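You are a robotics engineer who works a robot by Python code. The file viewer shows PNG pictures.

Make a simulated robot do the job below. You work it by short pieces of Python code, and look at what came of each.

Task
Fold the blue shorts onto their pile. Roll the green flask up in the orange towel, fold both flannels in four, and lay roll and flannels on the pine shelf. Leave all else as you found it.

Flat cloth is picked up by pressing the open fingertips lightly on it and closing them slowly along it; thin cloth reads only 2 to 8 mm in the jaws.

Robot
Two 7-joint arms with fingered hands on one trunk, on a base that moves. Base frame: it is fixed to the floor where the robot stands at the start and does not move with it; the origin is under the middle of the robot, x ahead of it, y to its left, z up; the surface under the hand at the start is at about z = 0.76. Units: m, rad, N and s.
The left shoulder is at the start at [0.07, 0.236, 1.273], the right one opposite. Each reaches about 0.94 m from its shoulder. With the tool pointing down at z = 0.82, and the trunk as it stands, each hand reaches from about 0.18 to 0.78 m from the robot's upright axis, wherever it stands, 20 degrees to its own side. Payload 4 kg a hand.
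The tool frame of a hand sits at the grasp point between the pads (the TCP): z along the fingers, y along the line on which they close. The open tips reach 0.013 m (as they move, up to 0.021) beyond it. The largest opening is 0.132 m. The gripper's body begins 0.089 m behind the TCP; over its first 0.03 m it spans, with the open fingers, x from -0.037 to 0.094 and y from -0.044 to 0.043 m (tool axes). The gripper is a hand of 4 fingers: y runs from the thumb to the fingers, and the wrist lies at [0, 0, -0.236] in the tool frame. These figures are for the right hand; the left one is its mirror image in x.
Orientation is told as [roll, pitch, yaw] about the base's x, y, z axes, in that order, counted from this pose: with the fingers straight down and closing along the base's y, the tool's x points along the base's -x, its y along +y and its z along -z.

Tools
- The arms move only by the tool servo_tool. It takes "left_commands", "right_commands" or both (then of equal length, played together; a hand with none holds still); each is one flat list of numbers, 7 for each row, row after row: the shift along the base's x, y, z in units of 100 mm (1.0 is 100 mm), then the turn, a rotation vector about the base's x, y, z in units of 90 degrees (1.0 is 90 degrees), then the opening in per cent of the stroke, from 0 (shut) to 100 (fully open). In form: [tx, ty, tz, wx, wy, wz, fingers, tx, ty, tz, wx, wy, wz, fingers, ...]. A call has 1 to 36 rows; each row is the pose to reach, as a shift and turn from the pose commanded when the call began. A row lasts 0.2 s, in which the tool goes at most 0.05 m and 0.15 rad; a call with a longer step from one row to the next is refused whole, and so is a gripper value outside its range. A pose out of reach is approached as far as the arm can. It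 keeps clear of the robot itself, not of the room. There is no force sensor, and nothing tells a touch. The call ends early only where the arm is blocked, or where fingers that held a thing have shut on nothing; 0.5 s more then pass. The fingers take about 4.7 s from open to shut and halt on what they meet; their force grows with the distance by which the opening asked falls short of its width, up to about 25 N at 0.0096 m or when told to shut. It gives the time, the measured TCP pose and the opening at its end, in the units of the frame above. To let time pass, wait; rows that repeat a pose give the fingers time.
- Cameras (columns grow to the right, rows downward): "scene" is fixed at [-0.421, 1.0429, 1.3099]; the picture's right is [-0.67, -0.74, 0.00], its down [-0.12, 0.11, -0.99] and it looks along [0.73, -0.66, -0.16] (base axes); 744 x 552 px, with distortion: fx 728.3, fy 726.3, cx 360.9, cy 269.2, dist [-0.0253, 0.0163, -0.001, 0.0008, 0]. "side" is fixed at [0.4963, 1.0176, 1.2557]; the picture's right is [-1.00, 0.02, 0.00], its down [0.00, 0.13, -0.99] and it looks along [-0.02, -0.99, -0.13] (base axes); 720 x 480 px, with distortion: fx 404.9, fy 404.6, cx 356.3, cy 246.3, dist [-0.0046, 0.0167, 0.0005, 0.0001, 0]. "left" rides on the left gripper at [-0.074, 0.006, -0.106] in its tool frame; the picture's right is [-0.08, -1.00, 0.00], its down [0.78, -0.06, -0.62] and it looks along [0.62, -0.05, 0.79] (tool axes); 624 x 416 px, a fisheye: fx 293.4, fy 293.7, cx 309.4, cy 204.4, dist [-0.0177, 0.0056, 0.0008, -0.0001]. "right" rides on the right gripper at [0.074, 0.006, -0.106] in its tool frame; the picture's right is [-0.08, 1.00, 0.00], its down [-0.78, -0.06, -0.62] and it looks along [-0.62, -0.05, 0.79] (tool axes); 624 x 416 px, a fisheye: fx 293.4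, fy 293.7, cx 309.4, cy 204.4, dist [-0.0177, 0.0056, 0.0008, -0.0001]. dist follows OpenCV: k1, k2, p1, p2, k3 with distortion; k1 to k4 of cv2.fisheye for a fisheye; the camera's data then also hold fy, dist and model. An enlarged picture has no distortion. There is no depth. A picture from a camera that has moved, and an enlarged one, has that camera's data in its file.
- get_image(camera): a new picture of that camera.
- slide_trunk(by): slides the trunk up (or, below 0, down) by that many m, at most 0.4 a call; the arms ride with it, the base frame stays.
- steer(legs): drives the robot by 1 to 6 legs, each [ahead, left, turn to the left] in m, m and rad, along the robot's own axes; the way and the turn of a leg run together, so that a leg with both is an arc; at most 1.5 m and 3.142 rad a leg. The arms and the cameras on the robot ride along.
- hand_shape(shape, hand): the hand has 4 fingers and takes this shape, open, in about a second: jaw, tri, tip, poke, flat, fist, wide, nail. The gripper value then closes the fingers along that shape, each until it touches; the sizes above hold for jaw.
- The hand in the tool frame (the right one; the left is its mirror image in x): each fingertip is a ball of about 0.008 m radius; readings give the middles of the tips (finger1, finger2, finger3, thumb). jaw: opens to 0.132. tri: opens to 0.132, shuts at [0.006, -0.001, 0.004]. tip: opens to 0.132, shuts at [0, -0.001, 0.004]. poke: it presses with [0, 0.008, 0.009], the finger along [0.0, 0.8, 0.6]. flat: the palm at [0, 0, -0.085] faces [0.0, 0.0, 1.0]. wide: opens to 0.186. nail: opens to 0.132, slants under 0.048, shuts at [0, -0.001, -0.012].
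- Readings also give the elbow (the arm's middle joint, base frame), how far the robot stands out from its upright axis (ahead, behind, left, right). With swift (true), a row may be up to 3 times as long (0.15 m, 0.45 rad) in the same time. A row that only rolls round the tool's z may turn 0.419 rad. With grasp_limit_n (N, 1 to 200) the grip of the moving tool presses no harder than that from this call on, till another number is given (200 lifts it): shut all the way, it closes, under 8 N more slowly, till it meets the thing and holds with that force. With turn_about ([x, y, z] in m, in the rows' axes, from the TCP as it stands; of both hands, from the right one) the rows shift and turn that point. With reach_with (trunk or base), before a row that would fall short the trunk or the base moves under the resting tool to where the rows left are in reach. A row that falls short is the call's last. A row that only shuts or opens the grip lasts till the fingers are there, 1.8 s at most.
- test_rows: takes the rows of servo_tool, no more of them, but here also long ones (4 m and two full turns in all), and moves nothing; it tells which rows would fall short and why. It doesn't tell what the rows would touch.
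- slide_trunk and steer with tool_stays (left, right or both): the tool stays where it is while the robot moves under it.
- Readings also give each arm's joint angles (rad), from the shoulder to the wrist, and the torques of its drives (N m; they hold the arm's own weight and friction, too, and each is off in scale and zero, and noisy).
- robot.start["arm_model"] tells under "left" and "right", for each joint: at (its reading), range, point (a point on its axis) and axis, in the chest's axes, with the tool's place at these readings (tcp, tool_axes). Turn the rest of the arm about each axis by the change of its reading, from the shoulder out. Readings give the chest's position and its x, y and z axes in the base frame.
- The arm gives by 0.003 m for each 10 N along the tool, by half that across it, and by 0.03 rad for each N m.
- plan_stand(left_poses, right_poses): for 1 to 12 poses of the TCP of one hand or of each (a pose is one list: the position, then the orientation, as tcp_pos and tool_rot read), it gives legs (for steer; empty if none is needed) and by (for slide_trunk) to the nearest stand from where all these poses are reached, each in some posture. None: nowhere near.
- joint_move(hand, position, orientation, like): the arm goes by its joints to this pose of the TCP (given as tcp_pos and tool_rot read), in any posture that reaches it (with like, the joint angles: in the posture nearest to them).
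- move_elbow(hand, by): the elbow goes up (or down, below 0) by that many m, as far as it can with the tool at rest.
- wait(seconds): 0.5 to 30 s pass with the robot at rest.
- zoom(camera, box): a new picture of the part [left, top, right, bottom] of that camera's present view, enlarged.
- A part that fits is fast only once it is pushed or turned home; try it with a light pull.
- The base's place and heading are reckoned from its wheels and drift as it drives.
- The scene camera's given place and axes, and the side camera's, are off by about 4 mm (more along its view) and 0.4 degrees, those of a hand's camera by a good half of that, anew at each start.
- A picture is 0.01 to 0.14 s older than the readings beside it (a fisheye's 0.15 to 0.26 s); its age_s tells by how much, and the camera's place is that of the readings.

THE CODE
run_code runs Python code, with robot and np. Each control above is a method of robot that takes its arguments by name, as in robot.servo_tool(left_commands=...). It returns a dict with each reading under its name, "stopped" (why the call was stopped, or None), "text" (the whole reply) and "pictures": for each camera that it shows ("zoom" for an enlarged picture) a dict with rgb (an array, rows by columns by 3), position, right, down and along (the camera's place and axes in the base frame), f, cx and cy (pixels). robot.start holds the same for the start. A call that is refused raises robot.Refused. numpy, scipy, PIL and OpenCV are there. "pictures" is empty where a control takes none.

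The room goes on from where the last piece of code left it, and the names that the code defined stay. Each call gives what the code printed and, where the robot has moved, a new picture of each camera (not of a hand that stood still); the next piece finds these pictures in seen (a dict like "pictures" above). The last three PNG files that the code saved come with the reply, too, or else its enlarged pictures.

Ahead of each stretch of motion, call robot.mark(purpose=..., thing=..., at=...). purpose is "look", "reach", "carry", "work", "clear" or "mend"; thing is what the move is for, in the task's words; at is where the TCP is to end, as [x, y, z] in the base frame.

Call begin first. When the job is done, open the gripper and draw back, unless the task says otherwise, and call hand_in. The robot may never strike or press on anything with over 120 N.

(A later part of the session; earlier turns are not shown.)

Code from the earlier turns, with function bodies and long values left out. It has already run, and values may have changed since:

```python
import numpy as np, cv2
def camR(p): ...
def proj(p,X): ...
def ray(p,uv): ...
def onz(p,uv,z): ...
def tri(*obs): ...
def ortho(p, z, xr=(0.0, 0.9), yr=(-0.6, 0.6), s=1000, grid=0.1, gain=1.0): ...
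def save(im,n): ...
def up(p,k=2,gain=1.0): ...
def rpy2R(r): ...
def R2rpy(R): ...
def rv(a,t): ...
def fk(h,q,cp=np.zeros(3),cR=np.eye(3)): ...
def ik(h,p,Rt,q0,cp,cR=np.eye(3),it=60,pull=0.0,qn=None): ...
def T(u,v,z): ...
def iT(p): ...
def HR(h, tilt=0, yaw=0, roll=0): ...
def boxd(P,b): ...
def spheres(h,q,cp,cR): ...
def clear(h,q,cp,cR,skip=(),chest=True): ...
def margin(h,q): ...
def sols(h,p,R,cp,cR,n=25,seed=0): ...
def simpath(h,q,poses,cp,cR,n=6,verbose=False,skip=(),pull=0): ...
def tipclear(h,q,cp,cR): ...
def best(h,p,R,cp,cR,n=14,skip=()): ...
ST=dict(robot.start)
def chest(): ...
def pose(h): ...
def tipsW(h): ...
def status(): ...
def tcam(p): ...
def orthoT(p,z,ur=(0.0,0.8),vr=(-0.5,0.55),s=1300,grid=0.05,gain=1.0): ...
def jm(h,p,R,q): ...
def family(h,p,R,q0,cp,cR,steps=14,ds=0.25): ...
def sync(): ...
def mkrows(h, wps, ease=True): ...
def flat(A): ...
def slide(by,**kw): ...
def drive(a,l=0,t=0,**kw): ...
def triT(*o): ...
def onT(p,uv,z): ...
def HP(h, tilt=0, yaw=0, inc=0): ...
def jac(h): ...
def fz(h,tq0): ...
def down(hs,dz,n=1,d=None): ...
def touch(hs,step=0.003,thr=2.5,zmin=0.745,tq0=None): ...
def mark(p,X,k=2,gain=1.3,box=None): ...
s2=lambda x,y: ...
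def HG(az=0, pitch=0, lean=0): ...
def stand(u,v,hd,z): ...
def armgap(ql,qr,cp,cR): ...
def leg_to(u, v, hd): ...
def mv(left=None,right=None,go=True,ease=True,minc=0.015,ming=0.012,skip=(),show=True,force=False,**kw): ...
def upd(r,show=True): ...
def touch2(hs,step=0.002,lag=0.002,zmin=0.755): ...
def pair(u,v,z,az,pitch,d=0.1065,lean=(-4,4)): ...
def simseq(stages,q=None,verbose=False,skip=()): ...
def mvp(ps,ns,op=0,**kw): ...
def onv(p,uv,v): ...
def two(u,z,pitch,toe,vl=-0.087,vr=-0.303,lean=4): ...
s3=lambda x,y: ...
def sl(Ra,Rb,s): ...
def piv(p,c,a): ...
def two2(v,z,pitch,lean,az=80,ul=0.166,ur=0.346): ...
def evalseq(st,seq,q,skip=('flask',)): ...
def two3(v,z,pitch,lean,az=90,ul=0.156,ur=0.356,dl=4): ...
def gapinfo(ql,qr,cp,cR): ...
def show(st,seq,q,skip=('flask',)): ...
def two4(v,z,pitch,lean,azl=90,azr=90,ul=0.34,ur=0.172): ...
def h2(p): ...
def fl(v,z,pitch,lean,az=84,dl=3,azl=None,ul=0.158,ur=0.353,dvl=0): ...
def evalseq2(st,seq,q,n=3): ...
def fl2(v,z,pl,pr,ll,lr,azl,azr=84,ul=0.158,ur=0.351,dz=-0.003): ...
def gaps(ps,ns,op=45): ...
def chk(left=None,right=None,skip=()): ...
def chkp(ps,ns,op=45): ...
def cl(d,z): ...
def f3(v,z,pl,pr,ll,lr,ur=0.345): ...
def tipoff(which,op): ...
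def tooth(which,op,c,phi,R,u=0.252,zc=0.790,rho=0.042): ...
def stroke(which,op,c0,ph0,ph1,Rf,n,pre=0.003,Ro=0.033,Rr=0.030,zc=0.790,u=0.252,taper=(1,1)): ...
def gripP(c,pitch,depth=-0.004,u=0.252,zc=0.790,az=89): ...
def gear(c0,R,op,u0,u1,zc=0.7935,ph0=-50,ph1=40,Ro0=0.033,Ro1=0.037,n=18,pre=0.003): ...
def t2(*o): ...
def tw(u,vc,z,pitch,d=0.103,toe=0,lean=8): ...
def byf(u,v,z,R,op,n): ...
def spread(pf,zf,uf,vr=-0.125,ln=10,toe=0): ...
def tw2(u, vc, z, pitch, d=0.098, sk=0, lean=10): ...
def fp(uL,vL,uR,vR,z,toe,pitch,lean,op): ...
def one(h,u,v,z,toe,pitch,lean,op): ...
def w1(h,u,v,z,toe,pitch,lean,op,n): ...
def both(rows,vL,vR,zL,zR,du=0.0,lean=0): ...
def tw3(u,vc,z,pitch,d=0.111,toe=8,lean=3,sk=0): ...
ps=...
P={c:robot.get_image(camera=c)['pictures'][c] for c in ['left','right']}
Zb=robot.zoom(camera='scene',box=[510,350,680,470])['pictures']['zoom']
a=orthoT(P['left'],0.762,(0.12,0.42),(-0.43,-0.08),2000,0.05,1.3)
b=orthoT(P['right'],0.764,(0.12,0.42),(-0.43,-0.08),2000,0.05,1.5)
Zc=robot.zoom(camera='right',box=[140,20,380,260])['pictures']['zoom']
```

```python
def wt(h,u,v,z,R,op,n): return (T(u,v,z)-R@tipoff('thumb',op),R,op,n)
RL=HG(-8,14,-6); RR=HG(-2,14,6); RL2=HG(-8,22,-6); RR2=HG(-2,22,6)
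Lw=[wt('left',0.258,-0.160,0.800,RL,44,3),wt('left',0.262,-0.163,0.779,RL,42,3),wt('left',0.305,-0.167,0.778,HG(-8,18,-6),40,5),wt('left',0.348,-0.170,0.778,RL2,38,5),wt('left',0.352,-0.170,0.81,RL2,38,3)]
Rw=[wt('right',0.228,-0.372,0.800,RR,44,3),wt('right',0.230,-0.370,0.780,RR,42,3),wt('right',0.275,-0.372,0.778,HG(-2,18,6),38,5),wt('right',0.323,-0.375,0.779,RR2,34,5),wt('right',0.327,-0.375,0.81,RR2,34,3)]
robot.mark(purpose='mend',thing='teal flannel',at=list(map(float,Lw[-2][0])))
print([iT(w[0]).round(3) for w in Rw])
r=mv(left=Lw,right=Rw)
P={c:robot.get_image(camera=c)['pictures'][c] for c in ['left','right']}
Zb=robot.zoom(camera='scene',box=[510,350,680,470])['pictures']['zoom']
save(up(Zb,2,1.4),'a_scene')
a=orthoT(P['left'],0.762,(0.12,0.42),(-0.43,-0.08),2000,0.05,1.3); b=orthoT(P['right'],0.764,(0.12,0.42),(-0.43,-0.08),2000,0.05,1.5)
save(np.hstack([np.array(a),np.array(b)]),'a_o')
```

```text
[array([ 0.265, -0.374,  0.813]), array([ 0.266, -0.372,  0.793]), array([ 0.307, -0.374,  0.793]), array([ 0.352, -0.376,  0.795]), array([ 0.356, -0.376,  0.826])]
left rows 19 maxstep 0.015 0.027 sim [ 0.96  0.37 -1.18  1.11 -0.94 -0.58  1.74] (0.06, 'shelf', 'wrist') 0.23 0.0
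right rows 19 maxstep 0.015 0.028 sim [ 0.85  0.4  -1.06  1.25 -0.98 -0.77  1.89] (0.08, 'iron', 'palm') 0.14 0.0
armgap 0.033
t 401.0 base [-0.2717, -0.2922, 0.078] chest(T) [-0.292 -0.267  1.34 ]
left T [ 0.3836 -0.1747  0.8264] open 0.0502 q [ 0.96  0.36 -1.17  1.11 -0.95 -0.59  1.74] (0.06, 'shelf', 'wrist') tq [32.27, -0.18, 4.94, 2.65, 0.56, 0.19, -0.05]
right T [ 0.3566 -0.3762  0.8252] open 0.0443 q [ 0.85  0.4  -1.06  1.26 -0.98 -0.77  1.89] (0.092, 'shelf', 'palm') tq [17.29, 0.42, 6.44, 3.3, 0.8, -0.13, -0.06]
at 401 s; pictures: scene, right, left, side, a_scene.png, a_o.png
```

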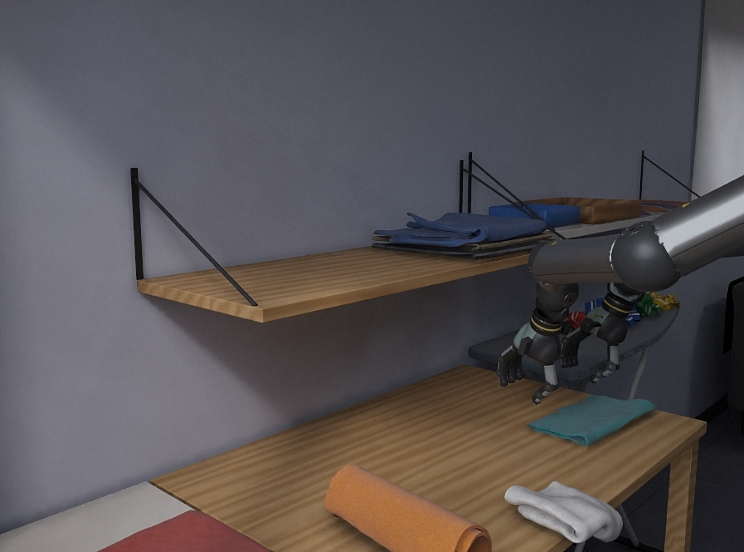

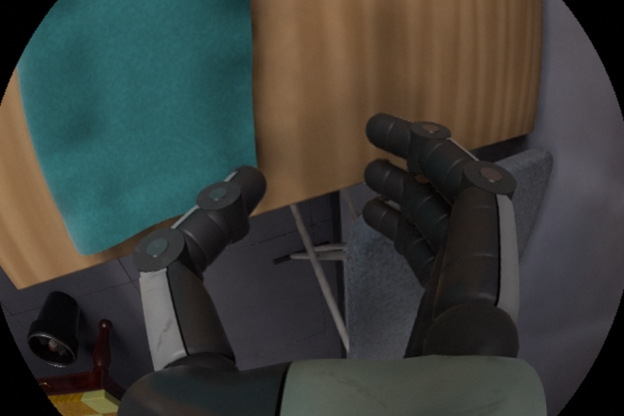

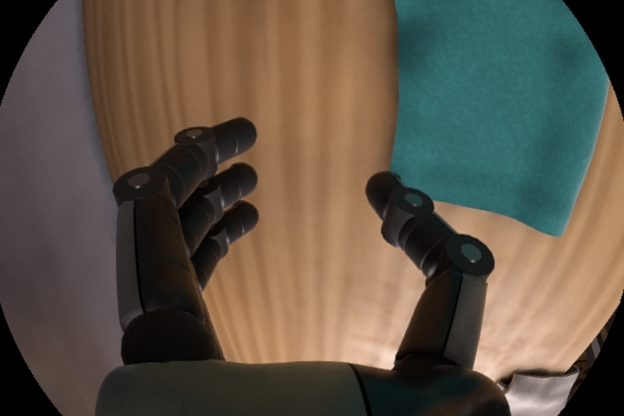

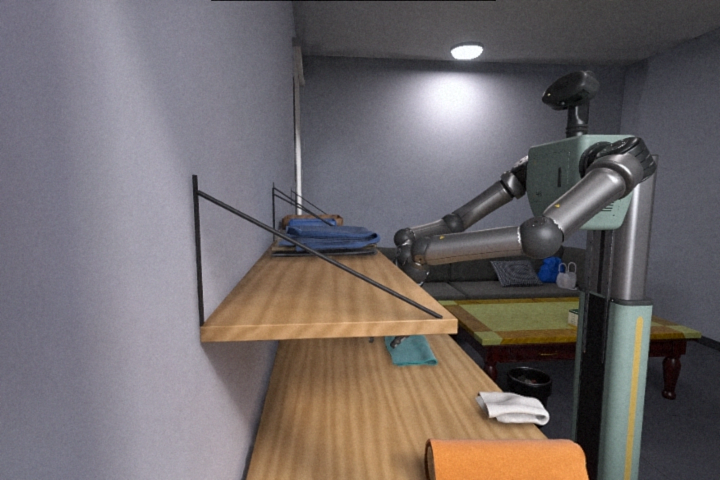

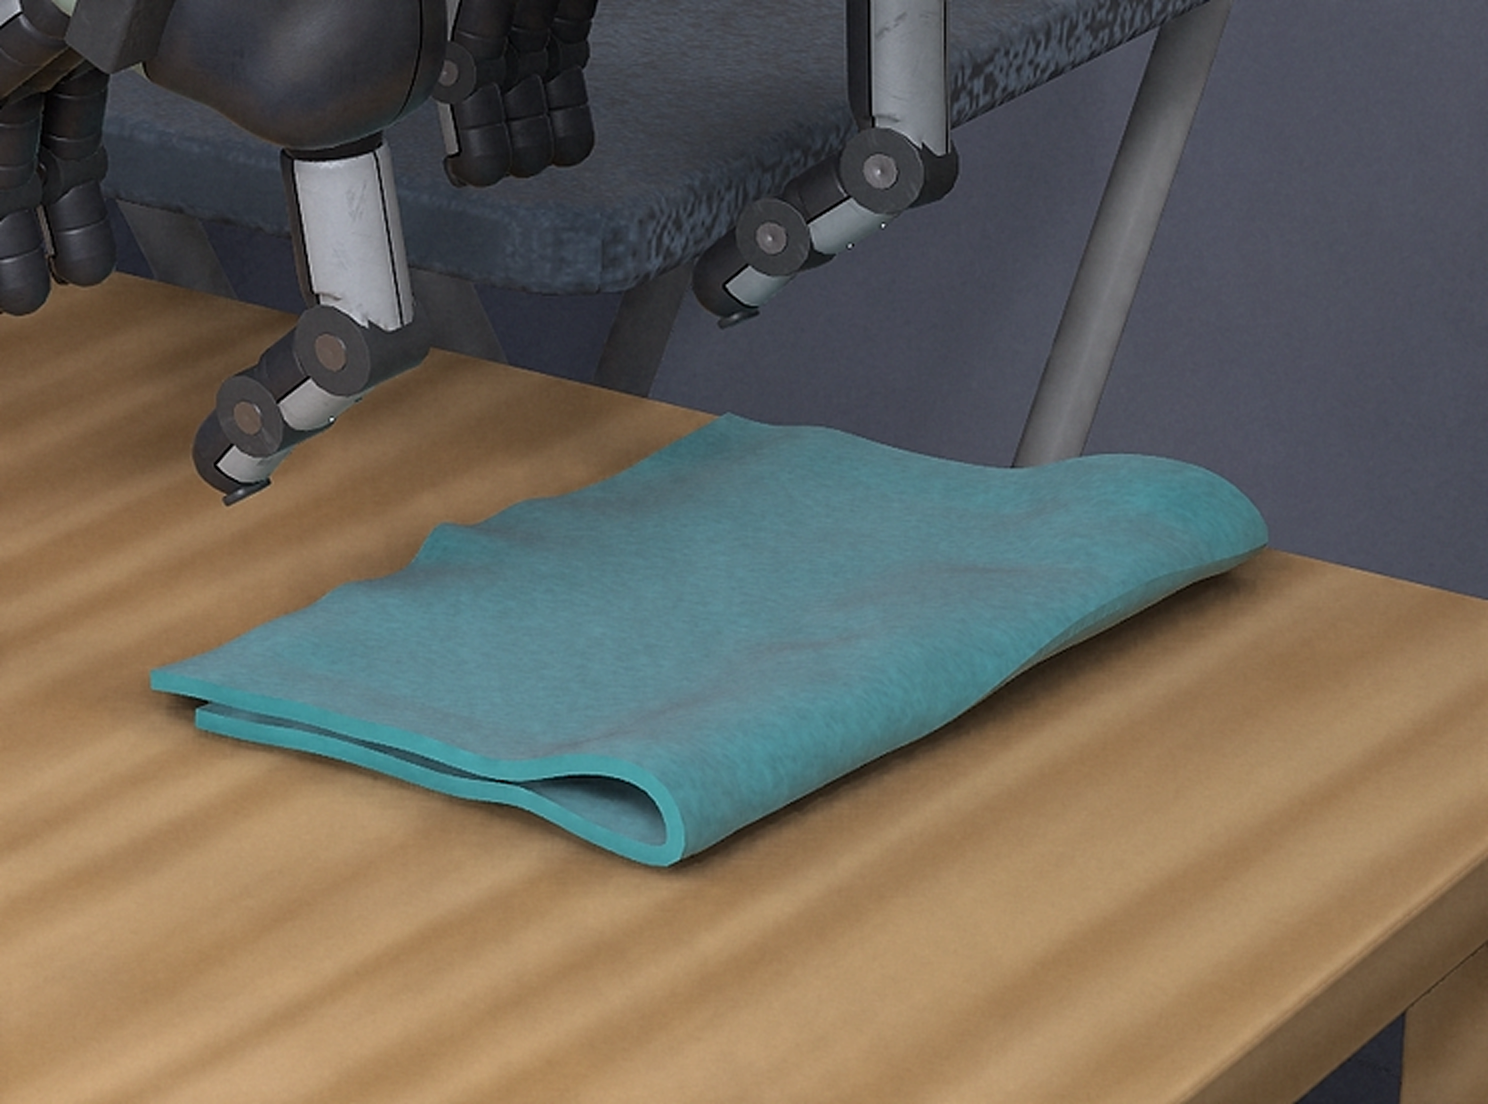

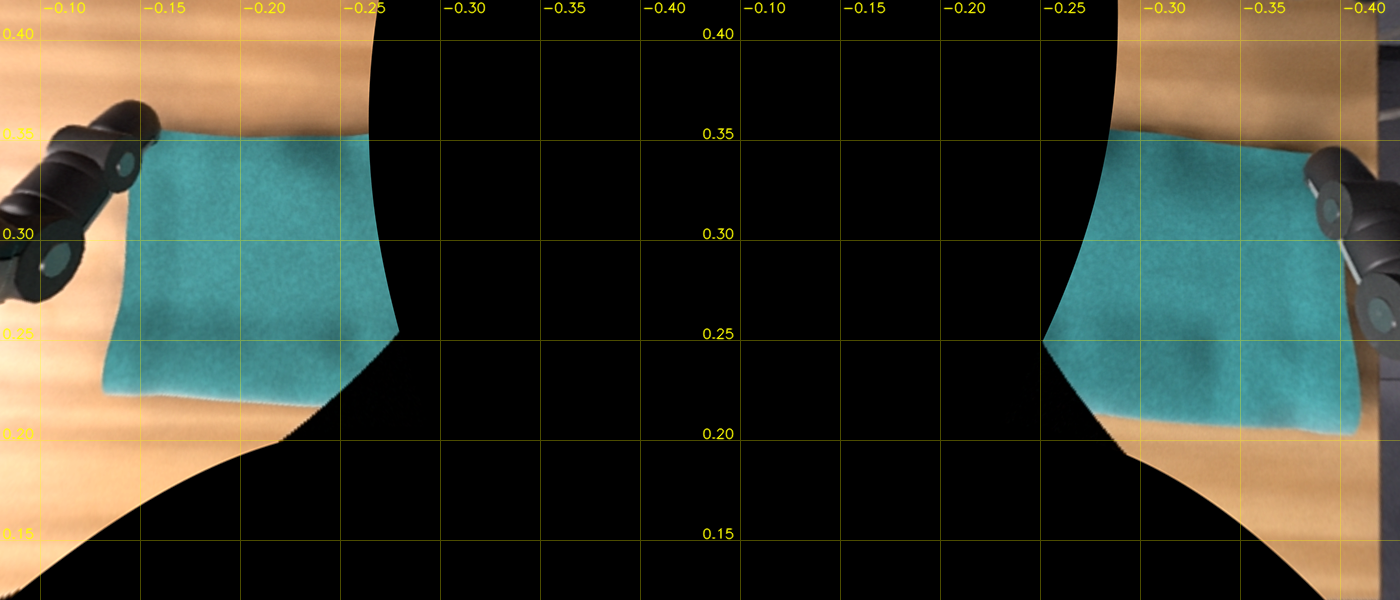

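```python
Rg=HG(86,2,0)
Rw=[(T(0.31,-0.345,0.845),HG(25,14,4),42,6),(T(0.277,-0.285,0.835),HG(70,4,0),50,8),(T(0.276,-0.273,0.80),Rg,50,5)]
Lw=[(T(0.31,-0.12,0.85),HG(-4,22,-6),40,5),(T(0.19,0.0,0.89),HG(10,22,-4),45,10)]
robot.mark(purpose='reach',thing='teal flannel',at=list(map(float,T(0.276,-0.273,0.775))))
print(chk(left=Lw,right=Rw+[(T(0.276,-0.273,0.7745),Rg,50,4)]))
r=mv(left=Lw,right=Rw)
P={c:robot.get_image(camera=c)['pictures'][c] for c in ['left','right']}
save(orthoT(P['right'],0.765,(0.15,0.40),(-0.45,-0.09),3000,0.05,1.5),'a_o')
```

```text
([], (0.06, 'shelf', 'wrist'), 0.035)
left rows 19 maxstep 0.025 0.035 sim [ 0.69  1.02 -1.02  2.06 -1.22 -0.77  2.45] (0.066, 'shelf', 'wrist') 0.24 0.0
right rows 19 maxstep 0.013 0.111 sim [ 1.09  0.02 -1.41  0.81 -1.29 -0.41  0.75] (0.06, 'shelf', 'wrist') 0.09 0.0
armgap 0.035
t 406.0 base [-0.2717, -0.2922, 0.078] chest(T) [-0.293 -0.265  1.34 ]
left T [ 0.1903 -0.0011  0.8893] open 0.0583 q [ 0.72  1.02 -1.06  2.06 -1.22 -0.77  2.46] (0.194, 'table', 'palm') tq [20.06, 7.07, 5.19, 2.05, 0.43, -0.32, 0.07]
right T [ 0.277  -0.2728  0.7996] open 0.0645 q [ 1.13  0.03 -1.51  0.83 -1.27 -0.33  0.8 ] (0.064, 'shelf', 'wrist') tq [17.91, -2.36, 5.55, 1.61, 0.02, -0.09, 0.01]
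at 406 s; pictures: scene, right, left, side, a_o.png
```

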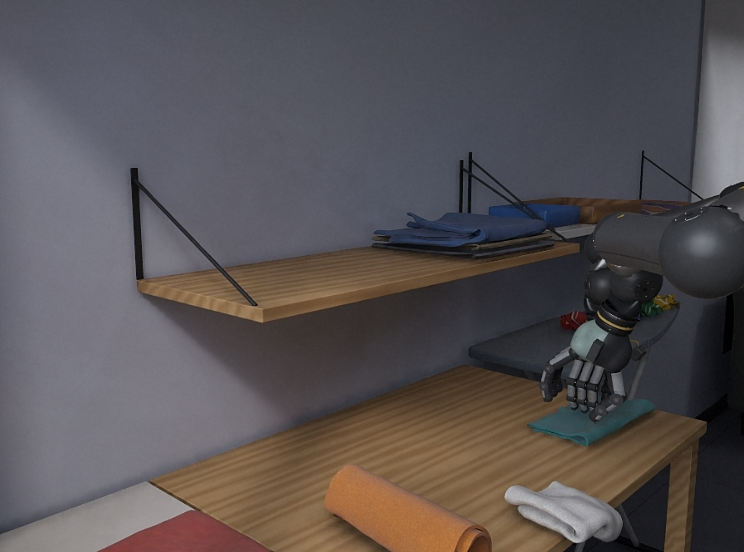

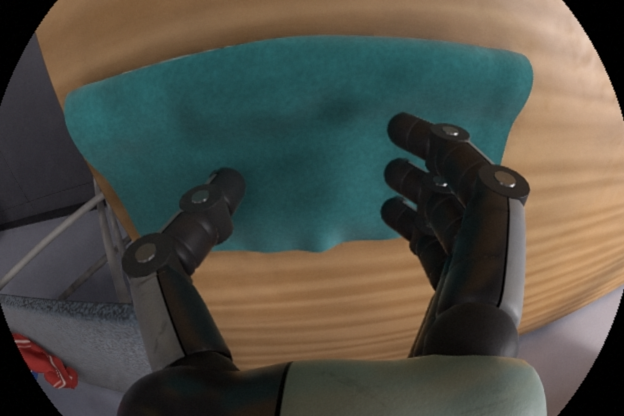

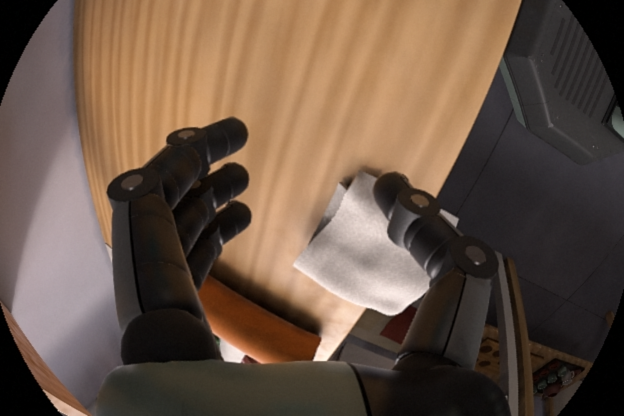

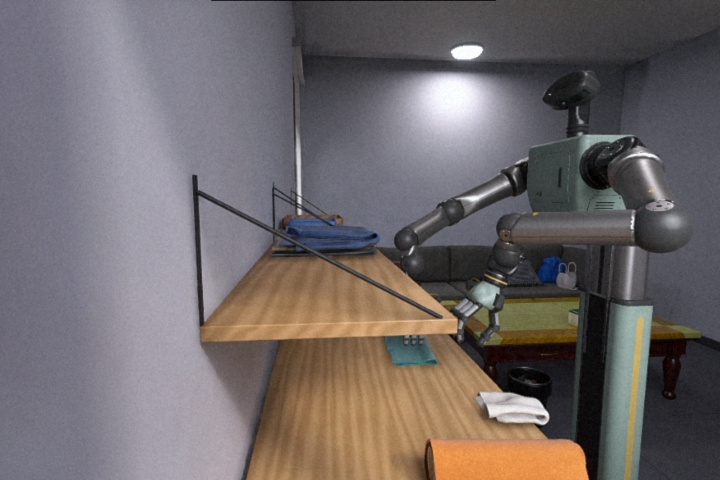

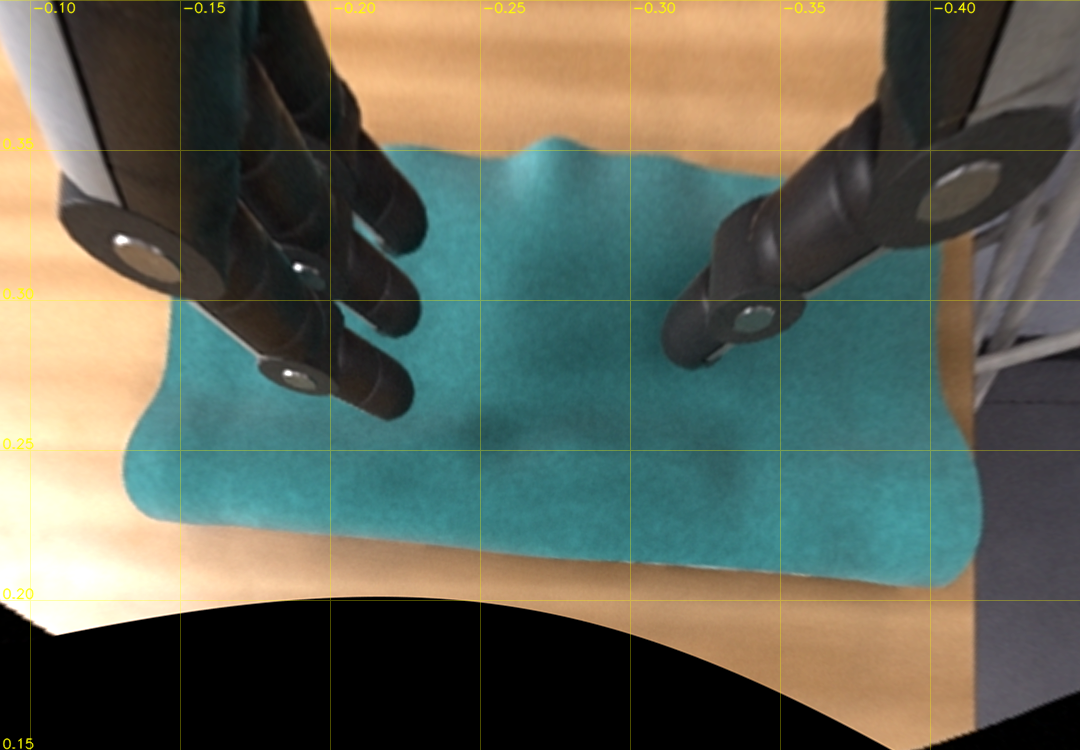

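```python
tq0=np.array(ST['right_joint torques'])
g=T(0.277,-0.2745,0.774)
mv(right=[(g,Rg,50,5)],show=False)
print('fz',fz('right',tq0),iT(tipsW('right')).round(4))
f=fz('right',tq0)
if 4<f<18:
    robot.mark(purpose='work',thing='teal flannel',at=list(map(float,g)))
    mv(right=[(g,Rg,22,11),(g,Rg,0,8),(None,None,0,2)],ease=False)
    print('fz',fz('right',tq0),iT(tipsW('right')).round(4))
P={c:robot.get_image(camera=c)['pictures'][c] for c in ['left','right']}
Zb=robot.zoom(camera='scene',box=[510,350,680,470])['pictures']['zoom']
save(up(P['right'],2,1.5),'a_right'); save(up(Zb,2,1.4),'a_scene')
```

```text
right rows 5 maxstep 0.008 0.000 sim [ 1.1  -0.01 -1.54  0.72 -1.2  -0.31  0.73] (0.063, 'shelf', 'wrist') 0.21 0.0
fz 5.000199713823926 [[ 0.2578 -0.2321  0.7725]
 [ 0.2804 -0.2339  0.7732]
 [ 0.3036 -0.2362  0.7735]
 [ 0.2747 -0.317   0.7726]]
right rows 21 maxstep 0.000 0.000 sim [ 1.1  -0.02 -1.54  0.71 -1.2  -0.31  0.72] (0.065, 'shelf', 'wrist') 0.26 0.0
t 413.2 base [-0.2717, -0.2922, 0.078] chest(T) [-0.294 -0.265  1.34 ]
left T [ 0.1901 -0.0006  0.8896] open 0.0583 q [ 0.72  1.02 -1.06  2.06 -1.22 -0.77  2.46] (0.195, 'table', 'palm') tq [19.47, 7.08, 5.3, 2.28, 0.49, -0.24, 0.02]
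right T [ 0.2783 -0.2734  0.7759] open 0.0127 q [ 1.1  -0.   -1.53  0.74 -1.21 -0.31  0.73] (0.065, 'shelf', 'wrist') tq [16.36, -1.6, 4.06, 1.15, -0.09, -0.33, -0.05]
fz 5.10355716495239 [[ 0.2556 -0.2614  0.7732]
 [ 0.2792 -0.2563  0.7714]
 [ 0.3013 -0.2644  0.773 ]
 [ 0.2782 -0.2821  0.7744]]
at 413 s; pictures: scene, right, side, a_right.png, a_scene.png
```

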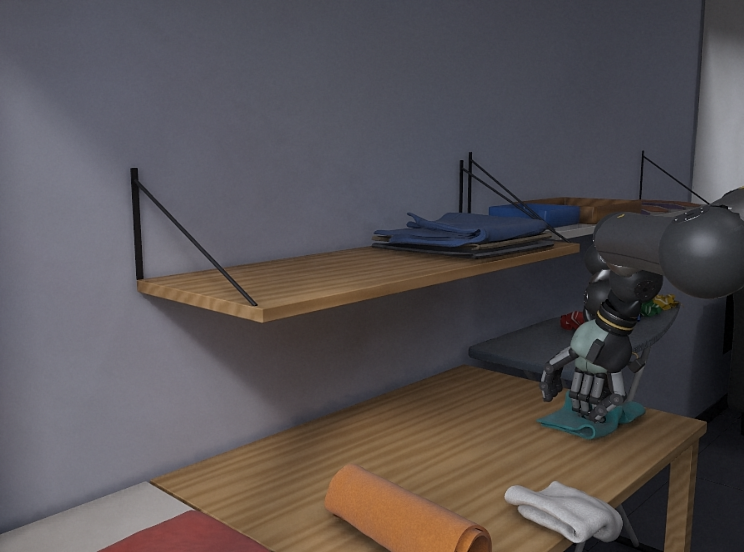

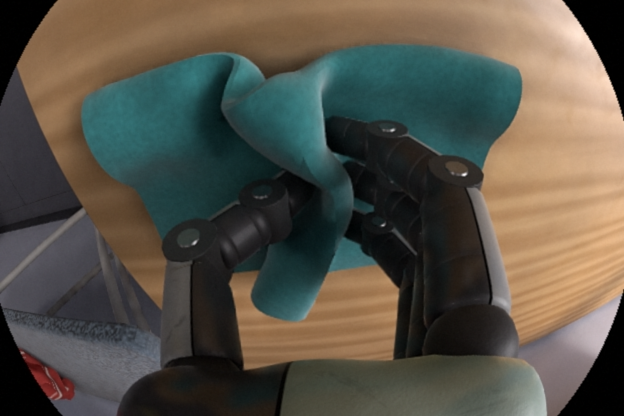

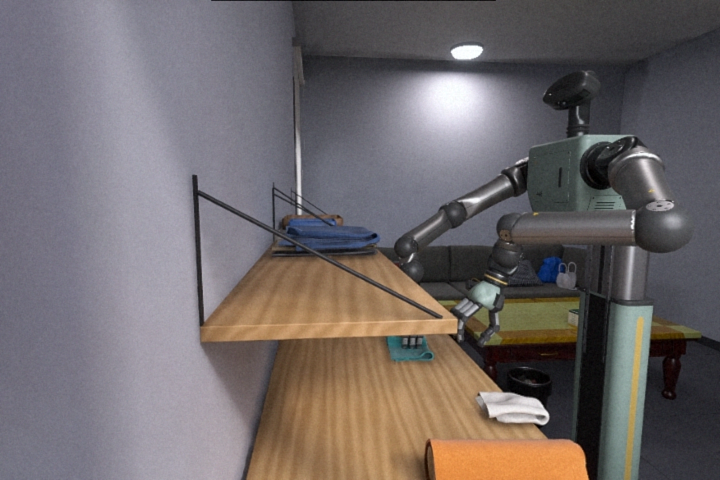

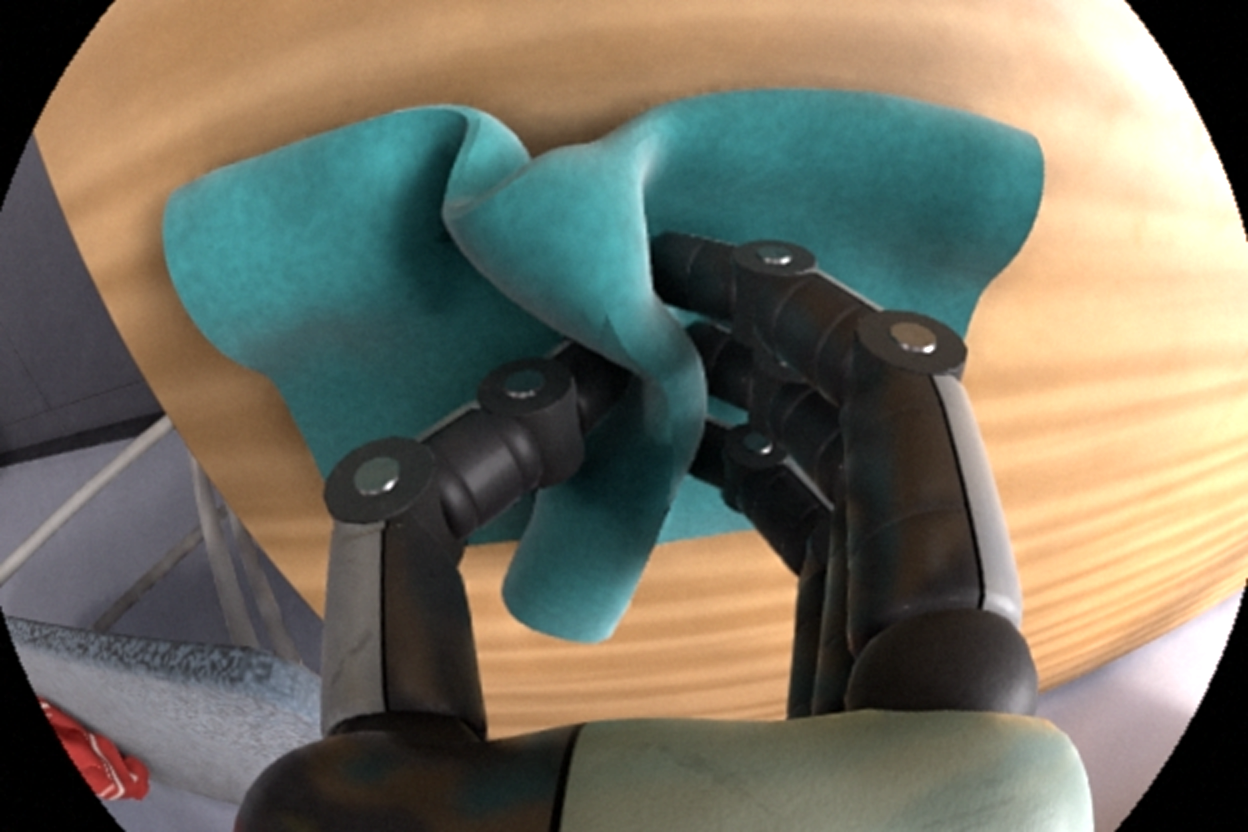

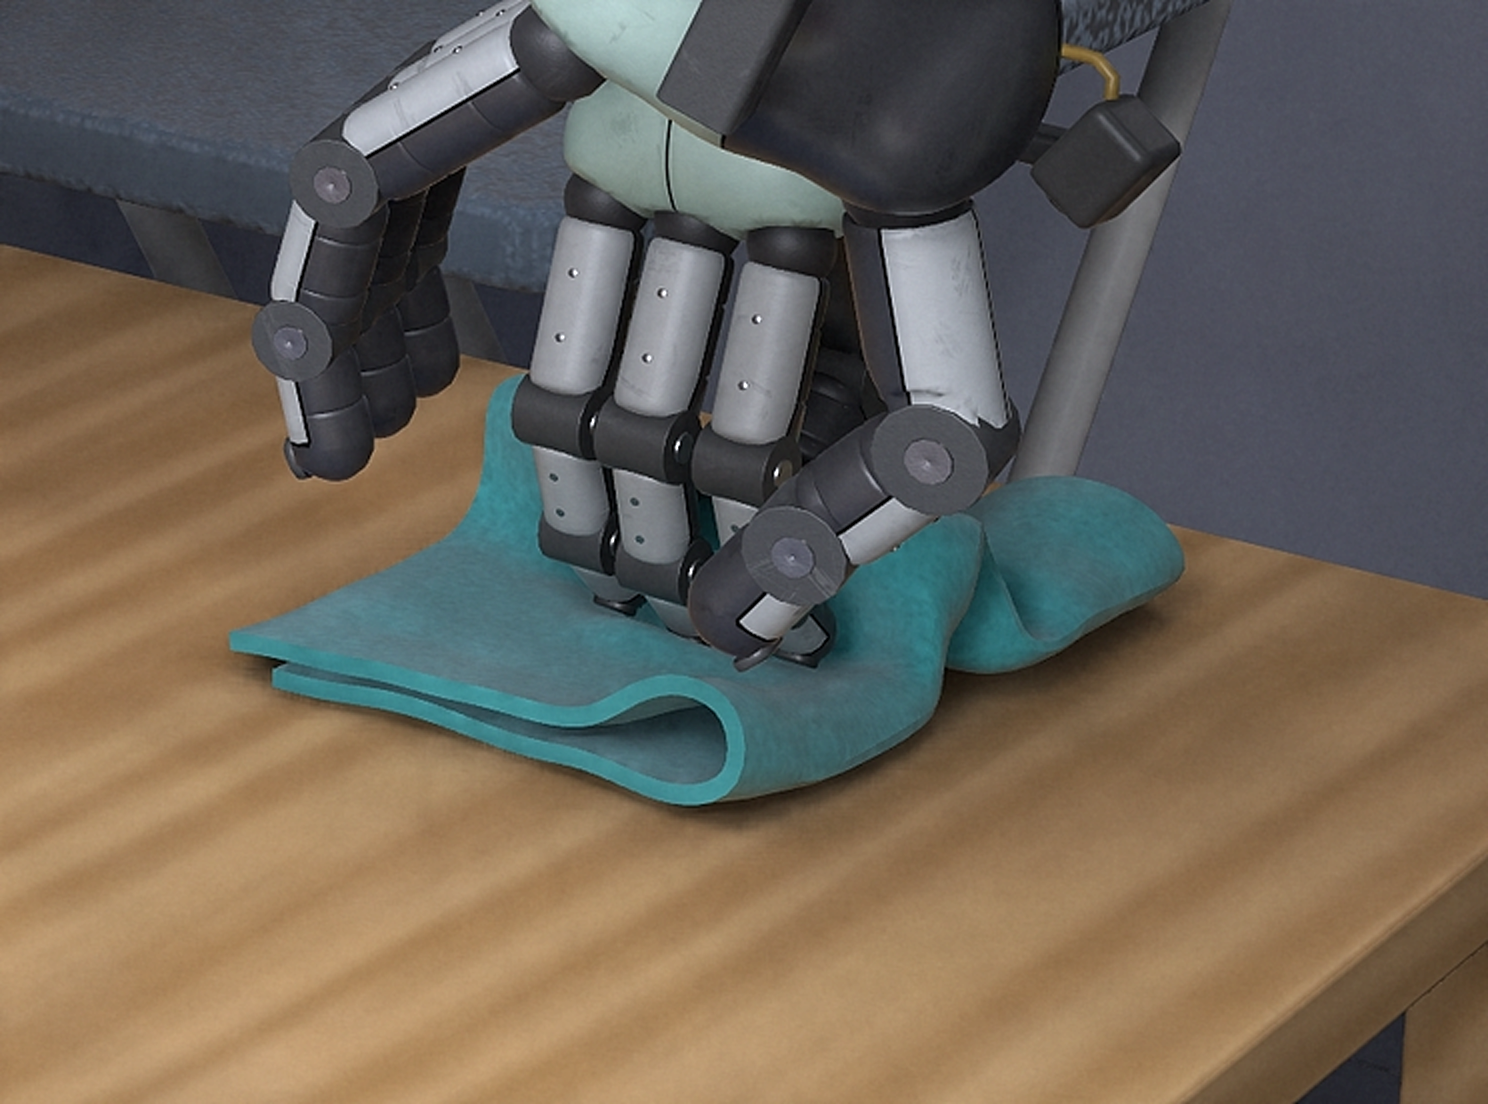

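```python
robot.mark(purpose='work',thing='teal flannel',at=list(map(float,T(0.119,-0.24,0.785))))
Rw=[(T(0.275,-0.2745,0.805),Rg,0,4),(T(0.262,-0.272,0.862),HG(78,5,0),0,5),(T(0.245,-0.26,0.893),HG(42,14,2),0,7),(T(0.238,-0.25,0.89),HG(18,23,3),0,5)]
Lw=[(T(0.17,0.07,0.91),HG(12,25,-4),45,14)]
mv(left=Lw,right=Rw)
P={c:robot.get_image(camera=c)['pictures'][c] for c in ['left','right']}
Zb=robot.zoom(camera='scene',box=[520,330,700,470])['pictures']['zoom']
Za=robot.zoom(camera='side',box=[380,290,500,380])['pictures']['zoom']
save(up(P['right'],2,1.5),'a_right'); save(up(Zb,2,1.4),'a_scene'); save(up(Za,2,1.2),'a_side')
```

```text
left rows 21 maxstep 0.008 0.007 sim [ 0.63  1.27 -1.02  2.16 -1.01 -0.7   2.34] (0.194, 'table', 'palm') 0.25 0.0
right rows 21 maxstep 0.013 0.117 sim [ 0.94  0.31 -1.24  1.64 -1.31 -0.85  2.24] (0.064, 'shelf', 'wrist') 0.05 0.0
t 417.7 base [-0.2717, -0.2922, 0.078] chest(T) [-0.294 -0.265  1.34 ]
left T [0.1707 0.0694 0.9095] open 0.0583 q [ 0.63  1.27 -1.01  2.17 -1.02 -0.7   2.35] (0.212, 'table', 'palm') tq [16.04, 9.92, 5.33, 1.72, 0.57, -0.26, 0.02]
right T [ 0.2377 -0.2496  0.8899] open 0.0081 q [ 1.12  0.34 -1.48  1.68 -1.19 -0.71  2.37] (0.173, 'shelf', 'palm') tq [16.11, -0.56, 7.88, 2.32, 0.86, -0.59, 0.01]
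at 418 s; pictures: scene, right, left, side, a_right.png, a_scene.png, a_side.png
```

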